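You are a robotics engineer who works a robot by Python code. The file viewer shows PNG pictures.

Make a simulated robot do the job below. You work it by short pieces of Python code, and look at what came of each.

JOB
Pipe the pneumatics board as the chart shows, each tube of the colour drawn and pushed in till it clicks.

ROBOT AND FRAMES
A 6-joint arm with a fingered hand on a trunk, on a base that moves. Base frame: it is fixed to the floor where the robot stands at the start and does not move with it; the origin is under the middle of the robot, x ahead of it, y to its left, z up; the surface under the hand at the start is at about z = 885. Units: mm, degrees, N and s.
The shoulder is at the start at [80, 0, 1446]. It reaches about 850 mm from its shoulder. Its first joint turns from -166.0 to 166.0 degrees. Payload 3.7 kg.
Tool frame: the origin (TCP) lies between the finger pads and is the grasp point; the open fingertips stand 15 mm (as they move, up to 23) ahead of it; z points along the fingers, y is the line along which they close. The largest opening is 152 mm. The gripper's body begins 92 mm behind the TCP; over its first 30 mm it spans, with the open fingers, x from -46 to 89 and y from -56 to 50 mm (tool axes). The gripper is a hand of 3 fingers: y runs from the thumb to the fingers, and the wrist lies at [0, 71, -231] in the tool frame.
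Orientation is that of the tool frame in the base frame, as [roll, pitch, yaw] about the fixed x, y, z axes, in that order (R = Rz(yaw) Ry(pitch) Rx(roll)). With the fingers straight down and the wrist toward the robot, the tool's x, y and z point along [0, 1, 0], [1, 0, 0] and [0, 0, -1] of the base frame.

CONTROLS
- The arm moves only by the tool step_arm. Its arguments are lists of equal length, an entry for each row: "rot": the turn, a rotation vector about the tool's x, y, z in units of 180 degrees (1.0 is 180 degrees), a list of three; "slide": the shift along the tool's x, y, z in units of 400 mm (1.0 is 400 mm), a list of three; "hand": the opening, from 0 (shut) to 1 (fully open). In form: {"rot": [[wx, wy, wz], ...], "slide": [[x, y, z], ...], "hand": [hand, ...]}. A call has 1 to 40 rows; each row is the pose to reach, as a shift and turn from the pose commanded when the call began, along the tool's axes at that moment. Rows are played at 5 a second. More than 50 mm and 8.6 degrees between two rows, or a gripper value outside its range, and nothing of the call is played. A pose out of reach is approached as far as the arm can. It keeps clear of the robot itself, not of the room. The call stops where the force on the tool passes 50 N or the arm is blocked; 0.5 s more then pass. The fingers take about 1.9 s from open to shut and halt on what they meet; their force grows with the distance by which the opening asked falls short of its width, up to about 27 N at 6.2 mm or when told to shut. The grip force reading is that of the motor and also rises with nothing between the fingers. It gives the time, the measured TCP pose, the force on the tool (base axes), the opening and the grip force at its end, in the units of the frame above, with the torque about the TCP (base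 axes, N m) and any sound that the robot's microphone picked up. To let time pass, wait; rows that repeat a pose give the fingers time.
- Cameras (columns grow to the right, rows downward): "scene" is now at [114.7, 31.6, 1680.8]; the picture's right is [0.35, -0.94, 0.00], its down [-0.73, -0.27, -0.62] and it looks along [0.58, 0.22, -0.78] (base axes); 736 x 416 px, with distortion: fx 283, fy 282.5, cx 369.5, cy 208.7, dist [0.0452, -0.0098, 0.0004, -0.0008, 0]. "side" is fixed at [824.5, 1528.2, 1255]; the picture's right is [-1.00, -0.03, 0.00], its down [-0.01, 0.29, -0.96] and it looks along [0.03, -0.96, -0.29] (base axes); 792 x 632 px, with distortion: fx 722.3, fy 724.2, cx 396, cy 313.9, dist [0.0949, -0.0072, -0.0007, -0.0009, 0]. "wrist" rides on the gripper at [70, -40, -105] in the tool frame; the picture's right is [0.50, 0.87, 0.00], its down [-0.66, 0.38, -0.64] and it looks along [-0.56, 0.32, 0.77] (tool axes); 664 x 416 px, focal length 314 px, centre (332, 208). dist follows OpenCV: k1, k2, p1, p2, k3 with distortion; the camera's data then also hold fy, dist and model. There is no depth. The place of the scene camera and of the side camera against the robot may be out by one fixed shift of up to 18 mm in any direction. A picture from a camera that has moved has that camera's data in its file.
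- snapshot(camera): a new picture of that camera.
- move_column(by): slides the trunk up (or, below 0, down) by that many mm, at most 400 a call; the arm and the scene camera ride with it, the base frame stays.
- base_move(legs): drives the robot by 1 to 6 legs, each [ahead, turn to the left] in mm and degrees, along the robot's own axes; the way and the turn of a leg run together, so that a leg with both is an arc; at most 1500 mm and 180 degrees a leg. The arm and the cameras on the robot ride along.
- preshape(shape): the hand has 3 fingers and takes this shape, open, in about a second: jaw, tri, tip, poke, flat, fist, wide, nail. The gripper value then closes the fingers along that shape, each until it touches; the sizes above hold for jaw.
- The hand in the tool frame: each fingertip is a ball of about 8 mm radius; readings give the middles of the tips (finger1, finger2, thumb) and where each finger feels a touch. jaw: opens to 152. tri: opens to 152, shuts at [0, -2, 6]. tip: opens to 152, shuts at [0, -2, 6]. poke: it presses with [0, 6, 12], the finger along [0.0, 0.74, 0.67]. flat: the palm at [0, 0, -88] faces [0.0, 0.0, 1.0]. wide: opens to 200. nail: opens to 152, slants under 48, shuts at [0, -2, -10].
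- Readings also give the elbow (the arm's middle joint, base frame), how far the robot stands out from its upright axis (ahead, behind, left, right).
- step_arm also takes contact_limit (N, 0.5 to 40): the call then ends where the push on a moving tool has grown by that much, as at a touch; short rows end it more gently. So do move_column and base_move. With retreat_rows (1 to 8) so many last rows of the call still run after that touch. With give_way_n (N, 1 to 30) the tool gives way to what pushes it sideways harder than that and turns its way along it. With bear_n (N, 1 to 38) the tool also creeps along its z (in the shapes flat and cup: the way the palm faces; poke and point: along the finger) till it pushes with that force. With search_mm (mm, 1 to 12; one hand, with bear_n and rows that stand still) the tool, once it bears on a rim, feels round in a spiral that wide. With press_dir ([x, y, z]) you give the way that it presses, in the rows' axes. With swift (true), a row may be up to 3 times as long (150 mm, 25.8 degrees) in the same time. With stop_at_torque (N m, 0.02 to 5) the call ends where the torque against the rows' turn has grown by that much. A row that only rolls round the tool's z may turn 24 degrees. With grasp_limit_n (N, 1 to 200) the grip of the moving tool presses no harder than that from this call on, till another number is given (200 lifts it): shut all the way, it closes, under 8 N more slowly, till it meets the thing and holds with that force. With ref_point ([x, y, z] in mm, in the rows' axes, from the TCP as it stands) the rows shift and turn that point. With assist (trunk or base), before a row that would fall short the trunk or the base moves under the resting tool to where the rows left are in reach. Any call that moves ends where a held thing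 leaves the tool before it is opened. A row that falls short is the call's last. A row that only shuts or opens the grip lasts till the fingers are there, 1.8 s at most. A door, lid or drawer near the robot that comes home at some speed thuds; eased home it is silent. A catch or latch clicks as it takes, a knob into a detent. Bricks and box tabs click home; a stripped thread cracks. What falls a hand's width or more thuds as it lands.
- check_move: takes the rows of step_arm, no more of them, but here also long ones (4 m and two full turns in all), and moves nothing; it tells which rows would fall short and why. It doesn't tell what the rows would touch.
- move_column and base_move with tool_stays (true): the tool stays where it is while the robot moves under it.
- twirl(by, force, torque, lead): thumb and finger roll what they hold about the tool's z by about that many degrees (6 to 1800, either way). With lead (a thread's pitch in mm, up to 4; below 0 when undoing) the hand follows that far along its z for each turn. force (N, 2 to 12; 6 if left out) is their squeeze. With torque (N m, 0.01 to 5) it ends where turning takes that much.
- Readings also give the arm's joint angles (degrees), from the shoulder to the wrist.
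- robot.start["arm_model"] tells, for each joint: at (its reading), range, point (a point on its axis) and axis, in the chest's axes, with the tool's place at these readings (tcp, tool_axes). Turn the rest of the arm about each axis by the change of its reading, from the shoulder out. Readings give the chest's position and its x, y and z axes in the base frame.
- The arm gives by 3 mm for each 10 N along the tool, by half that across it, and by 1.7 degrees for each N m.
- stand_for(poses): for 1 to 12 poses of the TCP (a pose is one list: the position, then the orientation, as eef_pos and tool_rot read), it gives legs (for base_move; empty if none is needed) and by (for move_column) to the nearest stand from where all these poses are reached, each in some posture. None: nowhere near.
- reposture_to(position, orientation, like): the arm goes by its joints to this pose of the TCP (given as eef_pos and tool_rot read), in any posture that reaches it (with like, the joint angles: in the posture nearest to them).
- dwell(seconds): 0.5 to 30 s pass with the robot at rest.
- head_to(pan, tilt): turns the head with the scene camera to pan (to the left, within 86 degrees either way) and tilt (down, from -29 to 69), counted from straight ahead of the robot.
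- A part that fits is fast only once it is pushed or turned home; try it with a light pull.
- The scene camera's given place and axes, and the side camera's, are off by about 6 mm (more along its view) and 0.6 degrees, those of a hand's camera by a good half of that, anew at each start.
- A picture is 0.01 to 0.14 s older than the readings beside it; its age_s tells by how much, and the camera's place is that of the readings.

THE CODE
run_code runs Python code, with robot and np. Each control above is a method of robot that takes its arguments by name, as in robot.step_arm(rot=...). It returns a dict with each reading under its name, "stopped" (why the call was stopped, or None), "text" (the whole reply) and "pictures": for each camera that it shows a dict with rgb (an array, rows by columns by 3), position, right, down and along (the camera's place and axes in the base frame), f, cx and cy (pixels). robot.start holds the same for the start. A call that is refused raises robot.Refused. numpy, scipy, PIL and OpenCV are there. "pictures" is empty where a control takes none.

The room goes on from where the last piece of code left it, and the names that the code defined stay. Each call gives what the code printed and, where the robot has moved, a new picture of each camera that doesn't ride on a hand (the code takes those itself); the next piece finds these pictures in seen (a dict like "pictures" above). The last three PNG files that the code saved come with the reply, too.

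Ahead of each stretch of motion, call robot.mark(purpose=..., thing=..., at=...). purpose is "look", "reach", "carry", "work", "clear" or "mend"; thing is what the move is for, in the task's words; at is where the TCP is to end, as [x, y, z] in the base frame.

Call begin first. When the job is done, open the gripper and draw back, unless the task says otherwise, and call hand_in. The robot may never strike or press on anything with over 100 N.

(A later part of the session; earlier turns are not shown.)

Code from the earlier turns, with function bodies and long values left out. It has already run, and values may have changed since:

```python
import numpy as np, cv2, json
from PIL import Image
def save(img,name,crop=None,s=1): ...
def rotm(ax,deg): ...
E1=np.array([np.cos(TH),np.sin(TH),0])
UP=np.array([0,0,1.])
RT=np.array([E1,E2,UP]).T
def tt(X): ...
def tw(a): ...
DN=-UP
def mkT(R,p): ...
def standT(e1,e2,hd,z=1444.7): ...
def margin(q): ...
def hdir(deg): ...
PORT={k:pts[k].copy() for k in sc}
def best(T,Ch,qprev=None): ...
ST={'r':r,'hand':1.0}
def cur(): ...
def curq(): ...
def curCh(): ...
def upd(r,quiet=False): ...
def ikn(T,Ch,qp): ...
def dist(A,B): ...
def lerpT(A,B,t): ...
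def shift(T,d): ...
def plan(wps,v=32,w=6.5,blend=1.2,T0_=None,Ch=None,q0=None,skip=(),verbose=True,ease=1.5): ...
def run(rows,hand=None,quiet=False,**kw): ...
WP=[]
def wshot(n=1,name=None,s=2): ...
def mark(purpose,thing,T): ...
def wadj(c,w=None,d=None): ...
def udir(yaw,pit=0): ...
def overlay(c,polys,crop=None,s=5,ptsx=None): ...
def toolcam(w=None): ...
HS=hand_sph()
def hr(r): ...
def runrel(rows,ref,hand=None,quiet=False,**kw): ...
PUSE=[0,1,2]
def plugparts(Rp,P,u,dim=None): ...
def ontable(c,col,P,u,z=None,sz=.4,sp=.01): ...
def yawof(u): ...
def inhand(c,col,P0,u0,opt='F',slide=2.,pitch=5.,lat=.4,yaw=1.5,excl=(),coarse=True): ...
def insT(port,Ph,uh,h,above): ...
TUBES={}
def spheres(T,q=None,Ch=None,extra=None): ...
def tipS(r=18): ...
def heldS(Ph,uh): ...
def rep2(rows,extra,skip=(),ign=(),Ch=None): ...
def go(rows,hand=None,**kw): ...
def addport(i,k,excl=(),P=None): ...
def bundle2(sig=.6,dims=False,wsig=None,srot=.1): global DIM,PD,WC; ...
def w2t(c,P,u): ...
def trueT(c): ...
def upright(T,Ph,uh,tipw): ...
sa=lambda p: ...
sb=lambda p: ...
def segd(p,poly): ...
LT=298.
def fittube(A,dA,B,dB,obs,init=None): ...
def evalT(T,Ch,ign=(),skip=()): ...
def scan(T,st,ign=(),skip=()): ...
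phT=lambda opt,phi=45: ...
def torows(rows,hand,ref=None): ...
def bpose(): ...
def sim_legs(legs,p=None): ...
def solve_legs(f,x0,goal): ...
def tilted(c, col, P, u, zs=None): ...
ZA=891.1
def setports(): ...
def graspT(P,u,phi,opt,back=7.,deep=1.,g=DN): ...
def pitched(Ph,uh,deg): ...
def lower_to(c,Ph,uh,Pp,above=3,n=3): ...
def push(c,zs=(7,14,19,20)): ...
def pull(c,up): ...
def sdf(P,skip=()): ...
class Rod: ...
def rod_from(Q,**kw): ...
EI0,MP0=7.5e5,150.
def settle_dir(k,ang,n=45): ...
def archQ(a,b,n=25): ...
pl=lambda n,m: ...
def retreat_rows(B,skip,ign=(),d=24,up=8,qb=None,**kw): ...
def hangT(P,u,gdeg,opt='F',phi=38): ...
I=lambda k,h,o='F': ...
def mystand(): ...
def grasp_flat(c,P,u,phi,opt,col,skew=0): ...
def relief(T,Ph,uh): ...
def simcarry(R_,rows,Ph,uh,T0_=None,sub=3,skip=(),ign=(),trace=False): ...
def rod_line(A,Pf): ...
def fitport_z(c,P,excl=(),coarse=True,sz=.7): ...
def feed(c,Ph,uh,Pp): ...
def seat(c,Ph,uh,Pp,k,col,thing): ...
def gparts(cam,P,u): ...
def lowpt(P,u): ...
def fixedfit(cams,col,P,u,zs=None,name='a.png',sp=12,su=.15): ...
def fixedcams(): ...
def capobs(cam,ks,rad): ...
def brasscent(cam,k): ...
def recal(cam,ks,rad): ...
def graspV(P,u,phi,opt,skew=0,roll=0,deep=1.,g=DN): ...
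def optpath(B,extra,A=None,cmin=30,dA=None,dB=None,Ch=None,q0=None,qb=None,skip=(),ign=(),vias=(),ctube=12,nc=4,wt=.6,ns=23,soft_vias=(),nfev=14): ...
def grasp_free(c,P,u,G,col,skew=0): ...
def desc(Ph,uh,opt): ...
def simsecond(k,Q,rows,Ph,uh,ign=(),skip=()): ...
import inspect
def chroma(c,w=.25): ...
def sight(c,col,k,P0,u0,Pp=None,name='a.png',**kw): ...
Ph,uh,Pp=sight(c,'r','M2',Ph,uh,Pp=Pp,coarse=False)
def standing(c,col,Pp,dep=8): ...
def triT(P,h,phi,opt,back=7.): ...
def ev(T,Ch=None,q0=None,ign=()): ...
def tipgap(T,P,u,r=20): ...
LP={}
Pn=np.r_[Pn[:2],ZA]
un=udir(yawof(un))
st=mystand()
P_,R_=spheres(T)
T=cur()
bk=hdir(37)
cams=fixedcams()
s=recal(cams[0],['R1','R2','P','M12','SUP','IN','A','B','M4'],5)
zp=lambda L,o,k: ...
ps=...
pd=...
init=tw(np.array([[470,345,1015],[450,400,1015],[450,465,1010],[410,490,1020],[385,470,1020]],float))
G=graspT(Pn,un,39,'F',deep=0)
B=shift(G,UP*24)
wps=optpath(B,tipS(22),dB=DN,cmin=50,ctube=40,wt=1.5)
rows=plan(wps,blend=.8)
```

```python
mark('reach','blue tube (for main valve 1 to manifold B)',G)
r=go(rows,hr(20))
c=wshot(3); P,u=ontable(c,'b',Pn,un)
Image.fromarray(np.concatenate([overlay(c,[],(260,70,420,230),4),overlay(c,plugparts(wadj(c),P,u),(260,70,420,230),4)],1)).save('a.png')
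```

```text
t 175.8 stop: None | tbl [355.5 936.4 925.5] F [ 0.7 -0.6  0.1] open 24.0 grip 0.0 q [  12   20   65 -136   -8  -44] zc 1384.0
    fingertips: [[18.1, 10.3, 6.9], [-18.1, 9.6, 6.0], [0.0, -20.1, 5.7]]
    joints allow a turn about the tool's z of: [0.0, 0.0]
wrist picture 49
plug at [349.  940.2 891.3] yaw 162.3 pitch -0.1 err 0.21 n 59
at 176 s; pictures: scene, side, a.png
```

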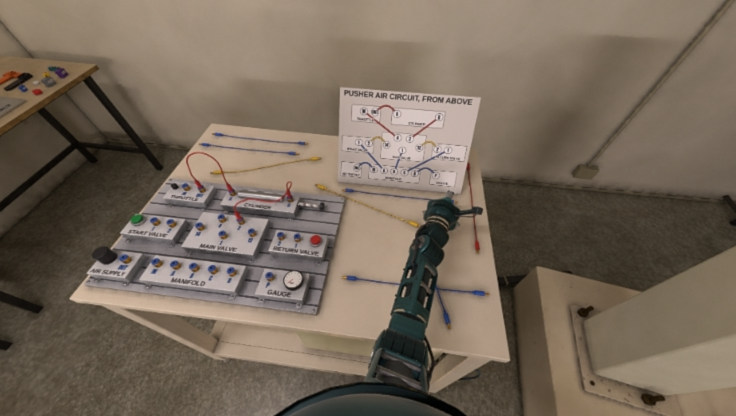

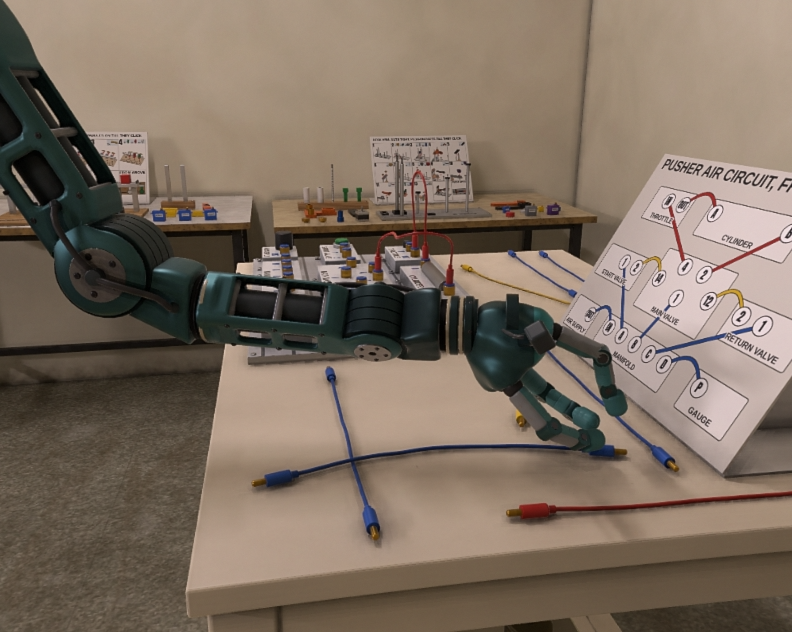

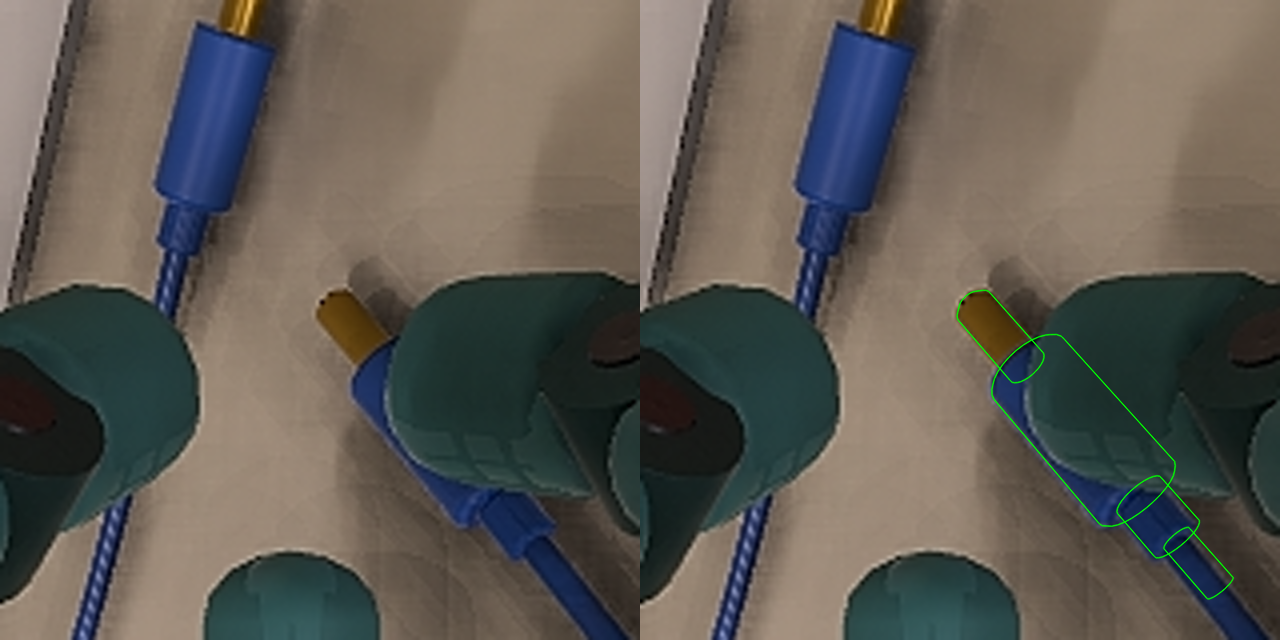

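```python
PUSE[:]=[0,1,2]; P,u=ontable(c,'b',P,u); PUSE[:]=[0,1]
c,Ph,uh=grasp_flat(c,P,u,39,'F','b'); desc(Ph,uh,'F')
```

```text
plug at [348.9 940.  891.3] yaw 161.9 pitch -0.0 err 0.28 n 72
t 178.7 stop: stopped in row 9: the held thing left the tool; the commanded pose is now the measured one | tbl [358.4 937.6 902.4] F [-0.2  0.2  1. ] open 8.7 grip 0.1 q [  13   21   58 -158  -13  -21] zc 1384.0
    mean force: [0.17, 0.33, 0.0]
    fingertips: [[11.5, 7.4, 4.8], [-10.6, 6.3, 6.2], [-0.4, -9.4, 6.6]]
    touch: [[13.7, 13.8, 10.9], [-12.8, 14.0, 11.3], -]
    joints allow a turn about the tool's z of: [0.0, 0.0]
    stopped in row 9: the held thing left the tool; the commanded pose is now the measured one
wrist picture 50
expected [ 0.   2.9 15.6] [0.007, -0.629, 0.777]
in hand P [ 0.1 -1.7 19.8] u [0.035, -0.751, 0.659] phi 48.8 tip [  1.  -20.2  36.1] err 0.12 n 49 [0.3 0.3 0.7 1.5 1.2]
skew -2.0 phi 48.8 lat 0.1 back 14.0 deep -0.9
at 179 s; pictures: scene, side, a.png
```

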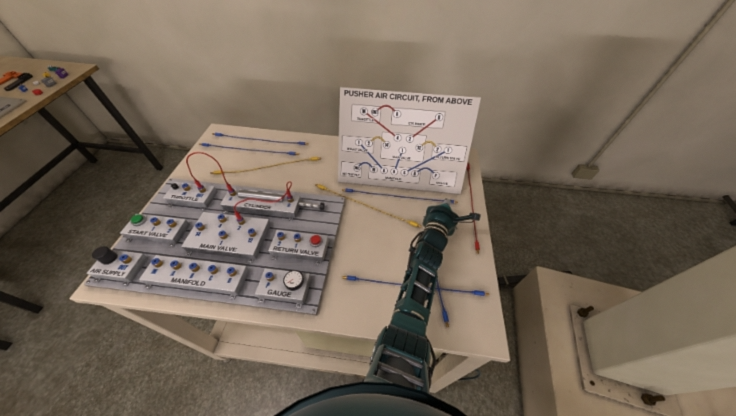

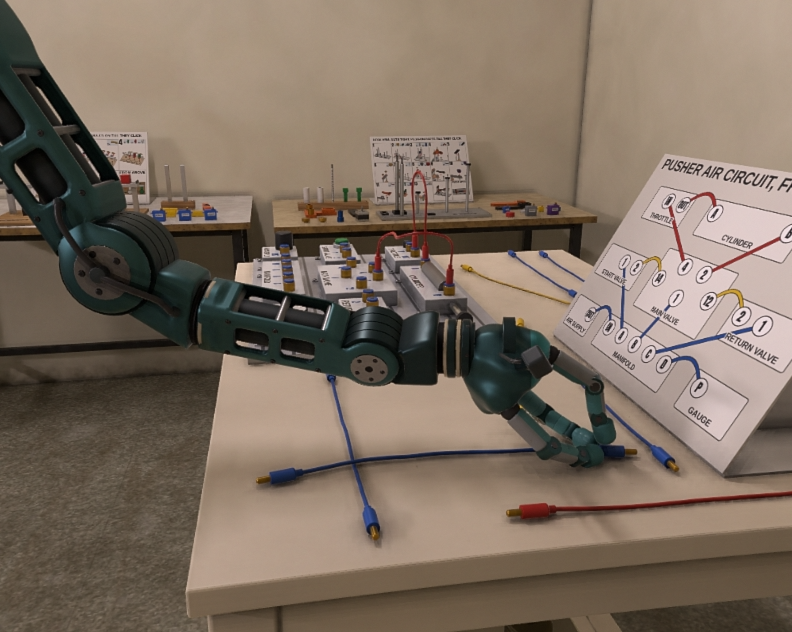

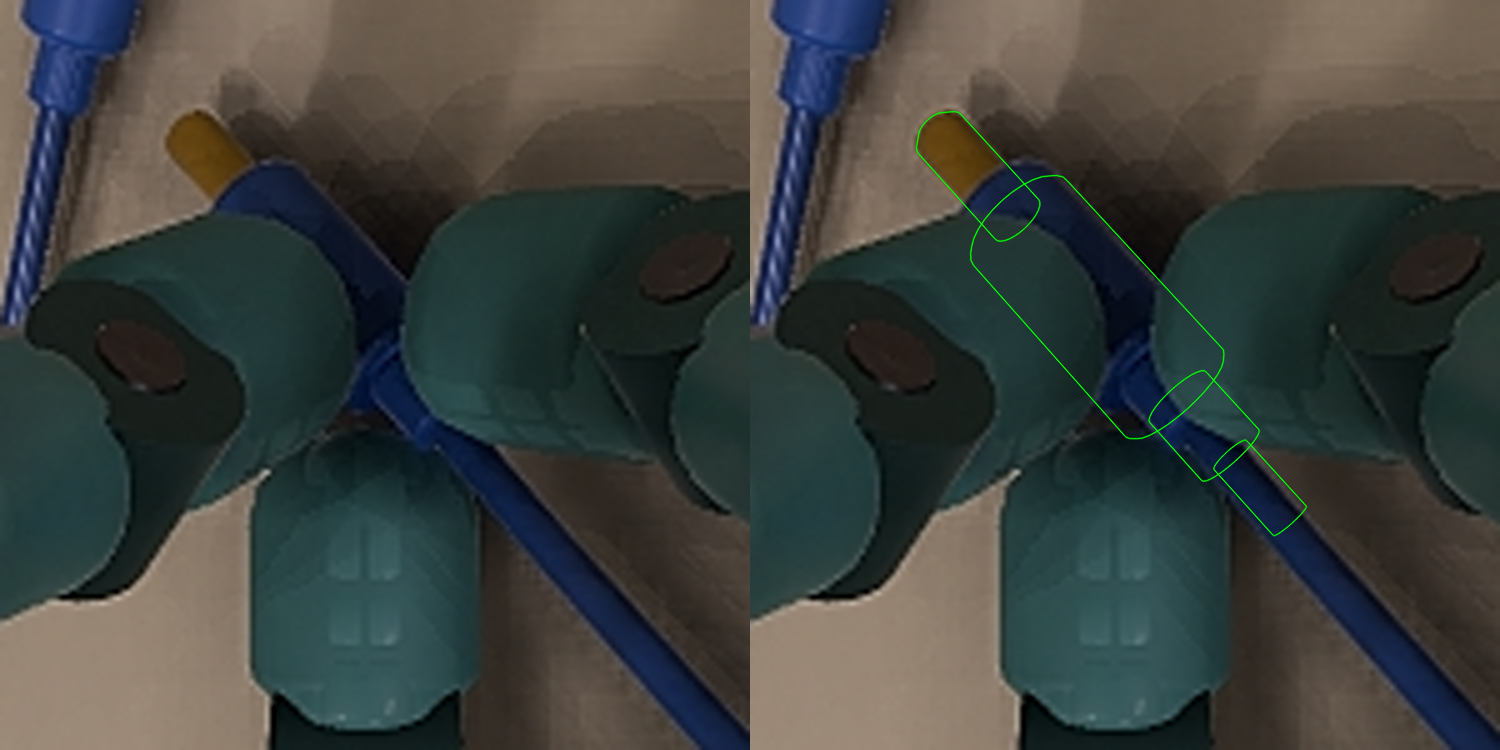

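```python
PUSE[:]=[0,1,2]; P2,u2=ontable(c,'b',P+u*10,u); PUSE[:]=[0,1]
Image.fromarray(np.concatenate([overlay(c,[],(260,110,410,260),5),overlay(c,plugparts(wadj(c),P2,u2),(260,110,410,260),5)],1)).save('a.png')
print((P2-P)@u); desc(*w2t(c,P,u),'F')
for i,j,nm in ((5,6,'first'),(27,28,'CB')):
    pass
for i,col in ((6,'r'),(7,'r'),(19,'r'),(20,'r'),(28,'r'),(29,'r')):
    a,b=inhand(chroma(WP[i]),col,*phT('F',41),pitch=8,yaw=4,lat=1,slide=3); desc(a,b,'F')
```

```text
plug at [339.2 942.2 891.5] yaw 165.6 pitch -0.3 err 0.29 n 61
9.89022112193759
skew -0.4 phi 39.0 lat 0.0 back 7.7 deep 0.5
in hand P [ 1.3  5.4 13.3] u [0.041, -0.592, 0.805] phi 36.4 tip [ 2.3 -9.2 33.1] err 0.09 n 43 [0.4 0.2 0.6 0.9 0.7]
skew -2.3 phi 36.3 lat -1.0 back 4.5 deep 0.2
in hand P [ 1.2  5.2 13.3] u [0.041, -0.621, 0.782] phi 38.5 tip [  2.2 -10.1  32.6] err 0.11 n 44 [0.4 0.2 0.6 0.9 0.7]
skew -2.3 phi 38.5 lat -1.0 back 4.5 deep 0.2
in hand P [ 0.1  2.8 15.8] u [0.02, -0.589, 0.808] phi 36.1 tip [  0.6 -11.7  35.7] err 0.11 n 45 [0.4 0.2 0.6 0.9 0.8]
skew -1.1 phi 36.1 lat 0.1 back 7.9 deep 0.9
in hand P [ 0.6  2.7 15.5] u [-0.001, -0.659, 0.752] phi 41.3 tip [  0.6 -13.6  34.1] err 0.15 n 51 [0.3 0.2 0.6 0.9 0.8]
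skew 0.1 phi 41.3 lat -0.6 back 7.9 deep 0.4
in hand P [ 0.4  1.6 17. ] u [-0.031, -0.621, 0.783] phi 38.5 tip [ -0.4 -13.7  36.3] err 0.08 n 48 [0.4 0.2 0.6 0.8 0.7]
skew 1.8 phi 38.4 lat -0.6 back 9.7 deep 0.8
in hand P [ 0.2  1.3 16.5] u [-0.007, -0.699, 0.715] phi 44.3 tip [  0.  -15.9  34.2] err 0.12 n 52 [0.3 0.2 0.6 0.9 0.7]
skew 0.4 phi 44.3 lat -0.2 back 9.6 deep 0.3
at 179 s; pictures: a.png
```

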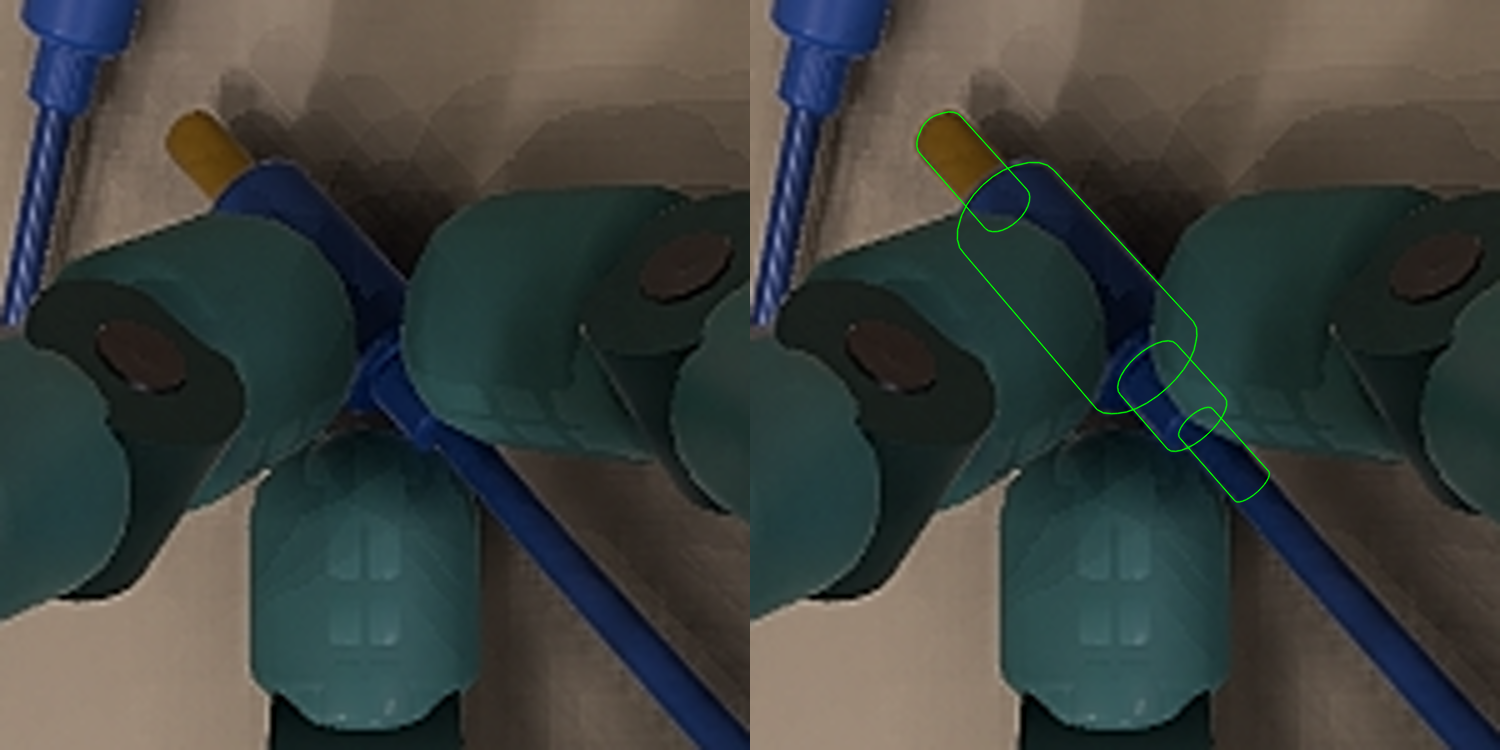

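```python
def ingrip(c2,P,u,col,skew=0,pitch=6):
    P0,u0=w2t(c2,P,u); print('expected',P0,np.round(u0,3).tolist()); cc=chroma(c2)
    Ph,uh=inhand(cc,col,P0+u0*1.5,u0,pitch=pitch,yaw=4+abs(skew),lat=1.,slide=3)
    Image.fromarray(np.concatenate([overlay(c2,[],(255,110,405,260),5),overlay(c2,plugparts(toolcam(),Ph,uh),(255,110,405,260),5)],1)).save('a.png'); return Ph,uh
def flatG(P,u,phi,opt,skew=0,back=4.5,deep=0):
    uu=udir(yawof(u)+skew); return graspT(P-u*back+uu*back,uu,phi,opt,back=back,deep=deep)
def grasp_flat(c,P,u,phi,opt,col,skew=0,back=4.5):
    G=flatG(P,u,phi,opt,skew,back); Tc=trueT(c); A_=shift(G,UP*6)
    rows=[lerpT(Tc,A_,t) for t in (.3,.75,1)]+[shift(G,UP*z) for z in (3,1.6,0,-1.3,-1.3,-1.3)]
    r=runrel(rows,Tc,[hr(20)]*4+[hr(18),hr(15.5),hr(12),0,0])
    c2=wshot(2); Ph,uh=ingrip(c2,P,u,col,skew); desc(Ph,uh,opt); return c2,Ph,uh
G=flatG(P2,u2,39,'F'); Tc=trueT(c)
mark('mend','blue tube: pinch the plug anew, it slipped forward',G)
rows=[shift(Tc,UP*2),shift(lerpT(Tc,G,.45),UP*3.5),shift(lerpT(Tc,G,.9),UP*3.5)]+[shift(G,UP*z) for z in (2.5,1.2,0,-1.0,-1.0,-1.0)]
r=runrel(rows,Tc,[hr(20)]*4+[hr(18),hr(15.5),hr(12),0,0])
c=wshot(2); Ph,uh=ingrip(c,P2,u2,'b'); desc(Ph,uh,'F')
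```

```text
t 179.8 stop: None | tbl [350.8 937.8 906.5] F [-0.9 -0.3  0.7] open 26.0 grip 0.0 q [  13   22   57 -164  -12  -16] zc 1384.0
    fingertips: [[19.0, 11.2, 7.1], [-21.0, 11.4, 5.9], [-0.2, -20.4, 5.4]]
    touch: [-, [-24.3, 19.2, 10.6], -]
    out of reach, approached as far as the arm can: row 3 (row 3: joint 4 at its end (1 is at the shoulder); short by 6.0 mm and 2.0 degrees)
    joints allow a turn about the tool's z of: [0.0, 0.0]
wrist picture 51
expected [ 0.9  3.5 20.7] [-0.039, -0.633, 0.773]
in hand P [ 0.9  3.4 21.5] u [-0.058, -0.624, 0.779] phi 38.8 tip [ -0.5 -12.   40.7] err 0.09 n 93 [0.3 0.2 0.5 0.6 0.5]
skew 3.3 phi 38.7 lat -1.3 back 12.0 deep -3.5
at 180 s; pictures: scene, side, a.png
```

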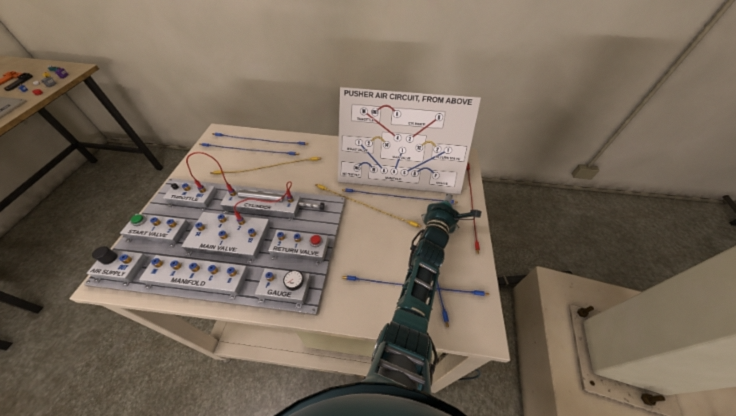

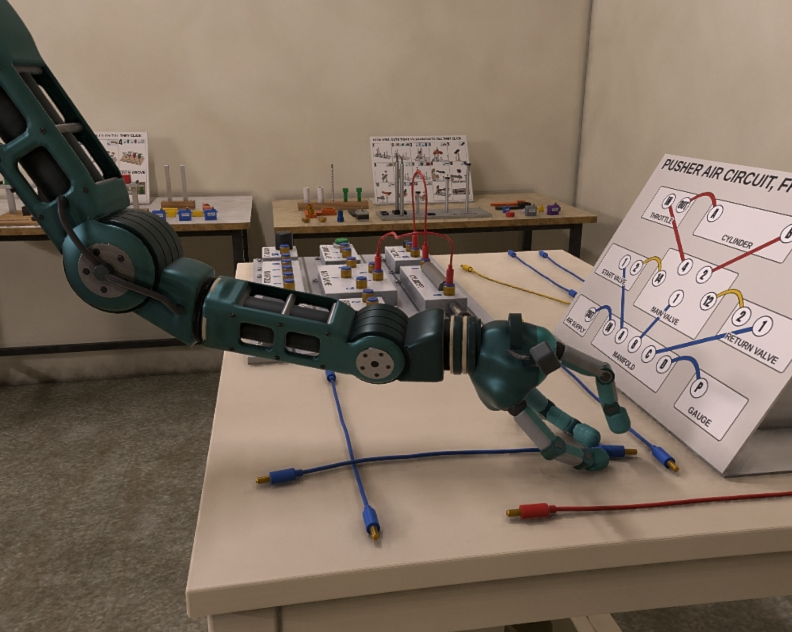

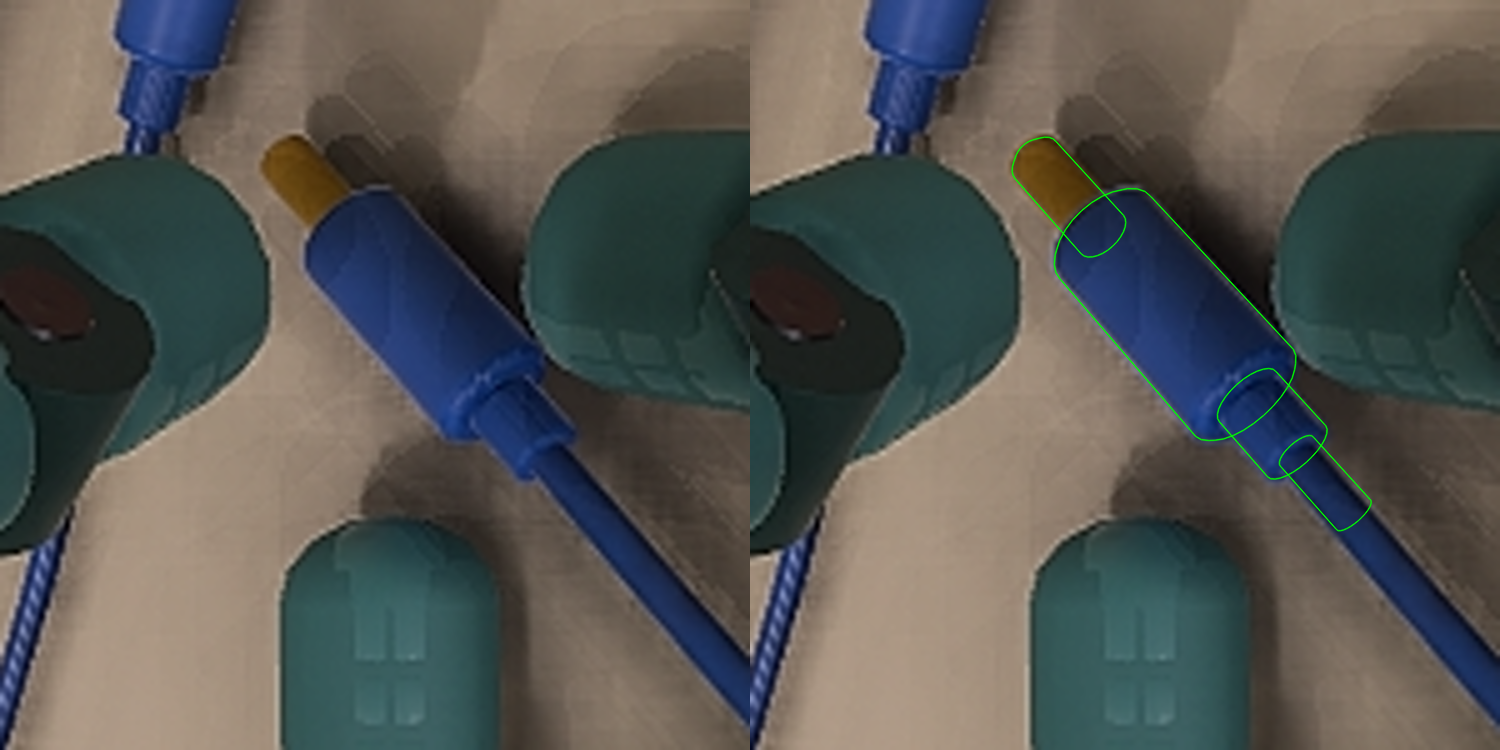

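```python
PUSE[:]=[0,1,2]; P2,u2=ontable(c,'b',P2,u2); PUSE[:]=[0,1]
Tc=trueT(c); print(curq(),ikn(Tc,curCh(),curq()),ikn(cur(),curCh(),curq()))
for phi in (39,37):
  for sk in (0,-3,-5,-7):
    G=shift(flatG(P2,u2,phi,'F',sk),DN*1); print(phi,sk,ikn(G,curCh(),curq()),dist(Tc,G))
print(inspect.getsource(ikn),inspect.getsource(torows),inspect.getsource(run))
```

```text
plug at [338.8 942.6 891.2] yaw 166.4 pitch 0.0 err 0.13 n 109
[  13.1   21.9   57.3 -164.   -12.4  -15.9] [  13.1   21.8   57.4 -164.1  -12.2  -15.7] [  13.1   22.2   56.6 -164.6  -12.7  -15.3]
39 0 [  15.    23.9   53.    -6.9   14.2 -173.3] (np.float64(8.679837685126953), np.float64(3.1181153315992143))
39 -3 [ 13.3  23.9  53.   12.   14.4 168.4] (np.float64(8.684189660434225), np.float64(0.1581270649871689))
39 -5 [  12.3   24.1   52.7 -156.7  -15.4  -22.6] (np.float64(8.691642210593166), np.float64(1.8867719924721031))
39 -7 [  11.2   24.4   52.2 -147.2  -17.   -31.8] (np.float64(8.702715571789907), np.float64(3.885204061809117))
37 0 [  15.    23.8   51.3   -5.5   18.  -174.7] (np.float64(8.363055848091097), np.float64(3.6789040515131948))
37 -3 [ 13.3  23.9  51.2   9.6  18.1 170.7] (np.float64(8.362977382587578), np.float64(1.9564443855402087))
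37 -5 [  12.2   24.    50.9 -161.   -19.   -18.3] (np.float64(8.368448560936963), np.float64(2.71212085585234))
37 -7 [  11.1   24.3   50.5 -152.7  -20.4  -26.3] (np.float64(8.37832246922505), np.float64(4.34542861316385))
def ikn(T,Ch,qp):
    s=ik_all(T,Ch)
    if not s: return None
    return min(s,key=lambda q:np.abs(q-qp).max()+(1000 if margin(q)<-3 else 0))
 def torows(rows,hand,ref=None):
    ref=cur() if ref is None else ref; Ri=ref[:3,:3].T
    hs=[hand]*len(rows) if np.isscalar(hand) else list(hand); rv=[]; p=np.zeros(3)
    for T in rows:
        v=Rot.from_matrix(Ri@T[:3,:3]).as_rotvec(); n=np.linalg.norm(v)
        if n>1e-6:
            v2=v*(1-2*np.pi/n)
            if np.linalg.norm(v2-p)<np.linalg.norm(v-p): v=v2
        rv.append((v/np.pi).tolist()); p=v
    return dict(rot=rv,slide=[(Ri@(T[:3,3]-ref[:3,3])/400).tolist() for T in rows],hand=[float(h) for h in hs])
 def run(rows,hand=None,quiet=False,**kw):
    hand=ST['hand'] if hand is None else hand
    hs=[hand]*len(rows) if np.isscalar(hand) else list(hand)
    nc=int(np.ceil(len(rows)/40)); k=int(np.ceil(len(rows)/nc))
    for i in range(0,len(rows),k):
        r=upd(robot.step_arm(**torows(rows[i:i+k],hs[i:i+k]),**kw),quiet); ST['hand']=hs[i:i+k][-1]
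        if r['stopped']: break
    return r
at 180 s; pictures: none, as the robot has not moved
```

```python
def runrel(rows,ref,hand=None,quiet=False,**kw):
    hand=ST['hand'] if hand is None else hand; a=torows(rows,hand,ref)
    ck=robot.check_move(**a)['text']
    if 'would fall short' in ck: raise RuntimeError('NOT RUN: '+ck)
    r=upd(robot.step_arm(**a,**kw),quiet); ST['hand']=hand if np.isscalar(hand) else hand[-1]; return r
G=flatG(P2,u2,39,'F',-5.5)
rows=[shift(lerpT(Tc,G,.4),UP*1.5),shift(lerpT(Tc,G,.85),UP*2.5)]+[shift(G,UP*z) for z in (2.2,1.2,0,-1.0,-1.0,-1.0)]
r=runrel(rows,Tc,[hr(20)]*3+[hr(18),hr(15.5),hr(12),0,0])
c=wshot(2); Ph,uh=ingrip(c,P2,u2,'b',5); desc(Ph,uh,'F')
```

```text
t 186.4 stop: None | tbl [345.7 940.4 903.4] F [0.3 0.  3.4] open 17.5 grip 26.9 q [  12   24   53 -153  -15  -26] zc 1384.4
    mean force: [0.67, 0.07, 3.72]
    fingertips: [[11.3, 5.8, 2.7], [-10.4, 6.3, 2.9], [0.4, -1.4, -2.4]]
    touch: [[6.0, 8.5, 8.3], [-4.6, 6.1, 8.1], -]
    joints allow a turn about the tool's z of: [330.0, 0.0]
wrist picture 52
expected [-1.4  3.7 13.9] [-0.094, -0.63, 0.771]
in hand P [ 0.4  3.9 13.8] u [-0.019, -0.656, 0.755] phi 41.0 tip [ -0.1 -12.3  32.4] err 0.09 n 45 [0.4 0.2 0.7 0.8 0.7]
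skew 1.1 phi 41.0 lat -0.5 back 5.8 deep 0.7
at 186 s; pictures: scene, side, a.png
```

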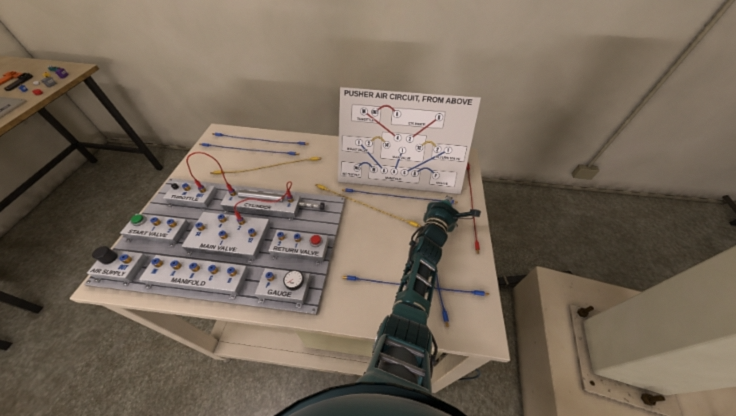

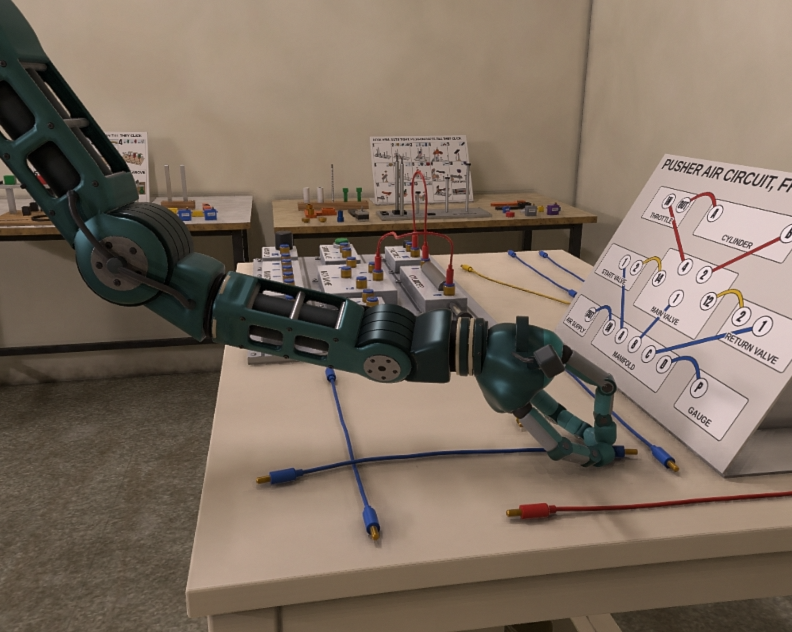

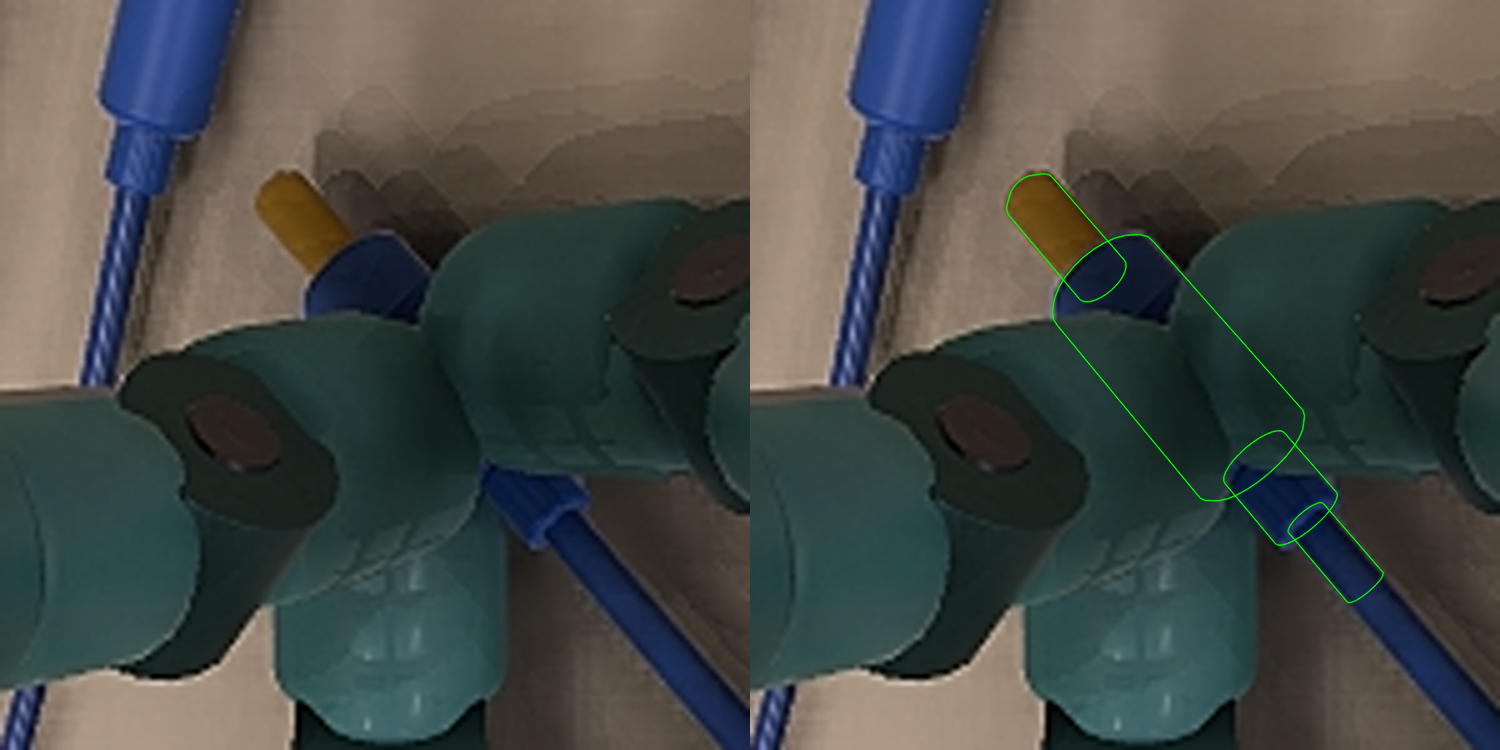

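```python
PUSE[:]=[0,1,2]; Ph,uh=inhand(chroma(c),'b',Ph,uh,pitch=6,yaw=4,lat=1,slide=2,coarse=False); desc(Ph,uh,'F')
def carryT(Pt,az,pitch,rho,Ph,uh):
    T=insT(np.zeros(3),Ph,uh,az+rho,0); R=rotm(np.cross(UP,hdir(az)),90-pitch)@T[:3,:3]
    return mkT(R,tw(np.array(Pt,float))-R@Ph)
Ph2,uh2=pitched(Ph,uh,2.5)
T=carryT((340,942,891),-19,0,0,Ph,uh); print(dist(T,trueT(c)),yawof(T[:3,:3]@uh))
Hv=insT(PORT['M1'],Ph2,uh2,-108,11); print(ev(Hv),ev(shift(Hv,DN*26)))
W=[((360,930,930),-22,8,0),((470,880,1060),-28,30,-8),((600,720,1160),-20,50,-35),((660,480,1150),-10,62,-70),((645,340,1075),-8,68,-92),((570,322,1020),-6,80,-100)]
Ts=[carryT(*w,Ph2,uh2) for w in W]; q=curq()
for T in Ts+[Hv]:
    q_=ikn(T,curCh(),q); print(None if q_ is None else (q_.round(),round(margin(q_)))); q=q if q_ is None else q_
```

```text
in hand P [ 0.5  3.9 13.7] u [-0.018, -0.662, 0.749] phi 41.5 tip [  0.1 -12.4  32.1] err 0.10 n 51 [0.3 0.2 0.5 0.7 0.5]
skew 1.0 phi 41.5 lat -0.7 back 5.7 deep 0.7
(np.float64(2.0376752533730786), np.float64(2.79119856551715)) 161.0
('m11 c40 t25', [-42, 44, 62, 3, -103, -29]) ('m16 c20 t14', [-42, 43, 58, 3, -98, -29])
(array([  10.,   22.,   75.,  -34.,  -23., -144.]), 28)
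(array([   8.,   27.,  114.,  -17.,  -87., -158.]), 14)
(array([  -4.,   37.,  140.,  -20., -141., -140.]), -26)
(array([ -42.,   33.,  136.,  -32., -145.,  -88.]), -30)
(array([ -57.,   30.,  109.,  -21., -124.,  -37.]), -9)
(array([ -47.,   37.,   84.,   -6., -112.,  -29.]), 3)
(array([ -42.,   44.,   62.,    3., -103.,  -29.]), 12)
at 186 s; pictures: none, as the robot has not moved
```

```python
HANG={}
A=tw(np.array([1500.,500,1500])); R_=rod_from(np.linspace(A,A+E1*LT,30),EI=EI0,mp=MP0)
for pt in (0,15,30,45,60,75):
    d=udir(0,-pt)
    for i in range(60): R_.step(A,d,visc=.001)
    X=(R_.X-A)@RT+(d*19)@RT; HANG[pt]=X; print(pt,'tip',X[-1].round(),'top',X[:,2].max().round(),'xmax',X[:,0].max().round())
def tryw(W,Ph,uh,end=None):
    Ts=[carryT(*w,Ph,uh) for w in W]; q=curq()
    for w,T in zip(list(W)+['end'],Ts+([end] if end is not None else [])):
        q_=ikn(T,curCh(),q); print(w,None if q_ is None else (q_.round().astype(int).tolist(),round(margin(q_)))); q=q if q_ is None else q_
    return Ts
W=[((350,935,930),-20,6,0),((420,860,1060),-5,10,0),((500,700,1190),25,10,-10),((570,500,1215),35,12,-40),((620,340,1200),15,20,-70),((650,300,1120),0,42,-90),((620,310,1045),-5,65,-100),((560,318,1005),-6,82,-102)]
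Ts=tryw(W,Ph2,uh2,Hv)
```

```text
0 tip [  82.    0. -319.] top 0.0 xmax 82.0
15 tip [  89.    0. -306.] top 6.0 xmax 89.0
30 tip [  94.    0. -292.] top 13.0 xmax 94.0
45 tip [  96.   -0. -279.] top 20.0 xmax 96.0
60 tip [  96.    0. -266.] top 27.0 xmax 96.0
75 tip [  93.   -0. -254.] top 34.0 xmax 93.0
((350, 935, 930), -20, 6, 0) ([11, 23, 72, -33, -18, -146], 26)
((420, 860, 1060), -5, 10, 0) ([10, 18, 114, -175, 56, -3], -11)
((500, 700, 1190), 25, 10, -10) ([4, 29, 136, -152, 91, 4], -36)
((570, 500, 1215), 35, 12, -40) ([-21, 30, 136, 16, -93, -142], 11)
((620, 340, 1200), 15, 20, -70) ([-56, 28, 126, -34, -91, -92], 21)
((650, 300, 1120), 0, 42, -90) ([-67, 28, 111, -42, -106, -48], 9)
((620, 310, 1045), -5, 65, -100) ([-58, 29, 99, -21, -111, -28], 4)
((560, 318, 1005), -6, 82, -102) ([-46, 38, 79, -4, -108, -27], 7)
end ([-42, 44, 62, 3, -103, -29], 12)
at 186 s; pictures: none, as the robot has not moved
```

```python
W=[((348,938,925),-21,4,-3),((400,880,1070),-18,6,-15),((450,760,1230),-5,6,-28),((520,560,1290),8,6,-45),((620,370,1268),10,12,-65),((675,303,1160),2,24,-85),((650,303,1062),-4,54,-98),((568,317,1008),-6,82,-102)]
Ts=tryw(W,Ph2,uh2,Hv)
rows=plan([shift(cur(),UP*8)]+[(T,'J') for T in Ts]+[(Hv,'J',18)],blend=1.5,skip=('M1',)); rep2(rows,heldS(Ph2,uh2),skip=('M1',))
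A,dA=relief(cur(),Ph,uh); R_=rod_line(A,tw([668,936,ZA])); R_=simcarry(R_,rows,Ph2,uh2,skip=('M1',),trace=True); print(R_.txt())
```

```text
((348, 938, 925), -21, 4, -3) ([11, 23, 70, -43, -15, -133], 39)
((400, 880, 1070), -18, 6, -15) ([10, 18, 111, -10, -50, -156], 16)
((450, 760, 1230), -5, 6, -28) ([3, 32, 135, -1, -87, -151], 12)
((520, 560, 1290), 8, 6, -45) ([-23, 38, 143, -13, -100, -134], 4)
((620, 370, 1268), 10, 12, -65) ([-59, 34, 133, -44, -95, -104], 14)
((675, 303, 1160), 2, 24, -85) ([-75, 23, 117, -57, -96, -55], 19)
((650, 303, 1062), -4, 54, -98) ([-66, 26, 104, -33, -108, -29], 7)
((568, 317, 1008), -6, 82, -102) ([-47, 37, 81, -4, -110, -26], 5)
end ([-42, 44, 62, 3, -103, -29], 12)
rows 56 min margin 5@30 min clear 5@0 max dq 11 max step [32.   6.5] end q [ -42   44   62    3 -103  -29]
 path [[346, 940, 904], [356, 955, 930], [399, 887, 1077], [463, 727, 1252], [549, 498, 1290], [667, 324, 1188], [621, 315, 1040]]
 clear [1, 5, 11, 17, 20, 23, 25, 26, 27, 28, 32, 43, 67, 96, 123, 148, 172, 196, 220, 237, 256, 279, 304, 325, 323, 318, 316, 316, 318, 323, 325, 323, 319, 314, 308, 304, 299, 281, 254, 229, 209, 192, 175, 162, 143, 124, 104, 86, 74, 67, 63, 54, 42, 33, 29, 29]
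 tubes [346, 346, 345, 344, 343, 343, 342, 342, 342, 342, 342, 342, 344, 348, 356, 345, 335, 327, 323, 321, 321, 319, 318, 312, 300, 286, 274, 267, 263, 262, 259, 256, 253, 255, 260, 268, 274, 269, 258, 247, 238, 229, 217, 203, 190, 177, 164, 147, 128, 109, 87, 65, 46, 33, 27, 26]
 free end [[682, 936, 891], [683, 935, 891], [686, 936, 891], [675, 938, 891], [584, 876, 898], [546, 701, 948], [602, 571, 986], [672, 430, 975], [750, 325, 897], [753, 297, 822], [762, 294, 806], [778, 292, 819]]
[773. 293. 831.] yaw -6 pitch 61 top 1016
at 186 s; pictures: none, as the robot has not moved
```

```python
src=inspect.getsource(plan).replace('min(dq,30)/11','min(dq,30)/DQ'); DQ=14; exec(src)
W=[((352,935,950),-21,2,-4),((400,880,1075),-18,6,-15),((455,750,1230),-5,6,-28),((530,560,1285),8,6,-45),((650,365,1255),10,10,-65),((697,300,1150),2,24,-85),((655,303,1060),-4,54,-98),((568,317,1008),-6,82,-102)]
Ts=tryw(W,Ph2,uh2,Hv)
rows=plan([shift(cur(),UP*8)]+[(T,'J',45 if i<6 else 34) for i,T in enumerate(Ts)]+[(Hv,'J',20)],w=8,blend=1.5,skip=('M1',)); rep2(rows,heldS(Ph2,uh2),skip=('M1',))
R_=rod_line(A,tw([668,936,ZA])); R_=simcarry(R_,rows,Ph2,uh2,skip=('M1',),trace=True); print(R_.txt())
print([tt(X[-1]).round().astype(int).tolist() for X in R_.tr[20:36]])
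```

```text
((352, 935, 950), -21, 2, -4) ([11, 21, 77, -36, -17, -139], 33)
((400, 880, 1075), -18, 6, -15) ([10, 19, 112, -10, -51, -156], 16)
((455, 750, 1230), -5, 6, -28) ([1, 32, 136, -3, -88, -150], 11)
((530, 560, 1285), 8, 6, -45) ([-24, 37, 145, -14, -101, -134], 2)
((650, 365, 1255), 10, 10, -65) ([-65, 29, 136, -50, -93, -101], 11)
((697, 300, 1150), 2, 24, -85) ([-78, 22, 116, -60, -97, -52], 18)
((655, 303, 1060), -4, 54, -98) ([-67, 25, 105, -33, -109, -29], 6)
((568, 317, 1008), -6, 82, -102) ([-47, 37, 81, -4, -110, -26], 5)
end ([-42, 44, 62, 3, -103, -29], 12)
rows 43 min margin 3@22 min clear 5@0 max dq 15 max step [49.2  8.6] end q [ -42   44   62    3 -103  -29]
 path [[346, 941, 904], [357, 960, 946], [396, 889, 1077], [472, 709, 1253], [577, 469, 1277], [694, 316, 1164], [622, 315, 1037], [543, 330, 985]]
 clear [1, 7, 16, 27, 34, 39, 43, 47, 52, 67, 100, 137, 172, 206, 233, 260, 292, 321, 316, 312, 312, 316, 318, 313, 303, 294, 289, 271, 243, 218, 197, 176, 152, 129, 106, 85, 71, 64, 57, 44, 34, 29, 29]
 tubes [346, 346, 345, 343, 343, 342, 342, 342, 343, 344, 349, 350, 337, 326, 319, 317, 312, 305, 290, 273, 262, 258, 254, 250, 251, 261, 274, 274, 265, 254, 243, 228, 208, 190, 173, 152, 127, 103, 75, 50, 34, 27, 26]
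 free end [[682, 936, 891], [683, 935, 891], [684, 935, 891], [667, 934, 891], [548, 826, 903], [575, 641, 965], [651, 489, 971], [750, 357, 925], [776, 299, 838], [751, 295, 798], [776, 292, 815]]
[773. 293. 830.] yaw -6 pitch 61 top 1016
[[575, 641, 952], [594, 605, 962], [613, 568, 966], [631, 529, 964], [651, 489, 958], [676, 450, 952], [704, 415, 945], [729, 384, 933], [750, 358, 912], [766, 335, 887], [778, 317, 862], [782, 305, 842], [776, 299, 825], [768, 296, 811], [757, 295, 797], [746, 295, 787]]
at 186 s; pictures: none, as the robot has not moved
```

```python
DQ=18
W=[((352,935,950),-21,2,-4),((398,880,1075),-18,6,-15),((445,750,1230),-5,6,-28),((510,555,1285),8,6,-45),((645,362,1258),10,10,-65),((695,300,1150),2,24,-85),((652,303,1060),-4,54,-98),((568,317,1008),-6,81,-102)]
Ts=tryw(W,Ph2,uh2,Hv)
rows=plan([shift(cur(),UP*8)]+[(T,'J',45 if i<6 else 40) for i,T in enumerate(Ts)]+[(Hv,'J',24)],w=7.8,blend=1.4,skip=('M1',)); DQ=14
if len(rows)<=41:
    rows=rows[-40:]
    mark('carry','blue tube to main valve port 1',Hv)
    r=go(rows,0)
    if r:
        c=wshot(3); Ph,uh,Pp=sight(c,'b','M1',Ph2,uh2); desc(Ph,uh,'F')
```

```text
((352, 935, 950), -21, 2, -4) ([11, 21, 77, -36, -17, -139], 33)
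((398, 880, 1075), -18, 6, -15) ([10, 19, 111, -10, -51, -156], 16)
((445, 750, 1230), -5, 6, -28) ([1, 32, 134, -3, -86, -150], 13)
((510, 555, 1285), 8, 6, -45) ([-24, 37, 140, -13, -97, -133], 7)
((645, 362, 1258), 10, 10, -65) ([-64, 30, 135, -49, -93, -101], 12)
((695, 300, 1150), 2, 24, -85) ([-78, 22, 116, -60, -97, -53], 18)
((652, 303, 1060), -4, 54, -98) ([-66, 25, 105, -33, -108, -29], 7)
((568, 317, 1008), -6, 81, -102) ([-47, 37, 81, -5, -109, -26], 6)
end ([-42, 44, 62, 3, -103, -29], 12)
rows 41 min margin 6@35 min clear 6@0 max dq 18 max step [48.5  8.4] end q [ -42   44   62    3 -103  -29]
t 194.7 stop: None | tbl [541.4 328.7 984.3] F [ 0.8 -0.1  0. ] open 17.2 grip 26.9 q [ -42   43   63    3 -103  -29] zc 1384.2
    fingertips: [[10.6, 5.5, 3.7], [-10.4, 6.3, 2.9], [0.4, -1.4, -2.4]]
    touch: [[5.1, 8.2, 8.4], [-4.4, 7.4, 7.9], -]
    joints allow a turn about the tool's z of: [210.0, -140.0]
wrist picture 53
in hand P [ 0.   2.4 13.5] u [-0.029, -0.825, 0.564] phi 55.6 tip [ -0.7 -17.9  27.4] err 0.16 n 53 [0.3 0.2 0.6 1.  0.8]
in hand P [ 0.1  2.4 13.3] u [-0.027, -0.827, 0.561] phi 55.9 tip [ -0.5 -18.   27.2] err 0.17 n 53 [0.3 0.2 0.5 1.  0.8]
port [539.  318.3 942.7] map [539.5 317.9 942.7] err 0.18 n 126 | tip-port [0.8 5.9 9.1] tilt [ 3.  11.2]
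skew 1.5 phi 55.8 lat -0.3 back 6.7 deep 0.4
at 195 s; pictures: scene, side, a.png
```

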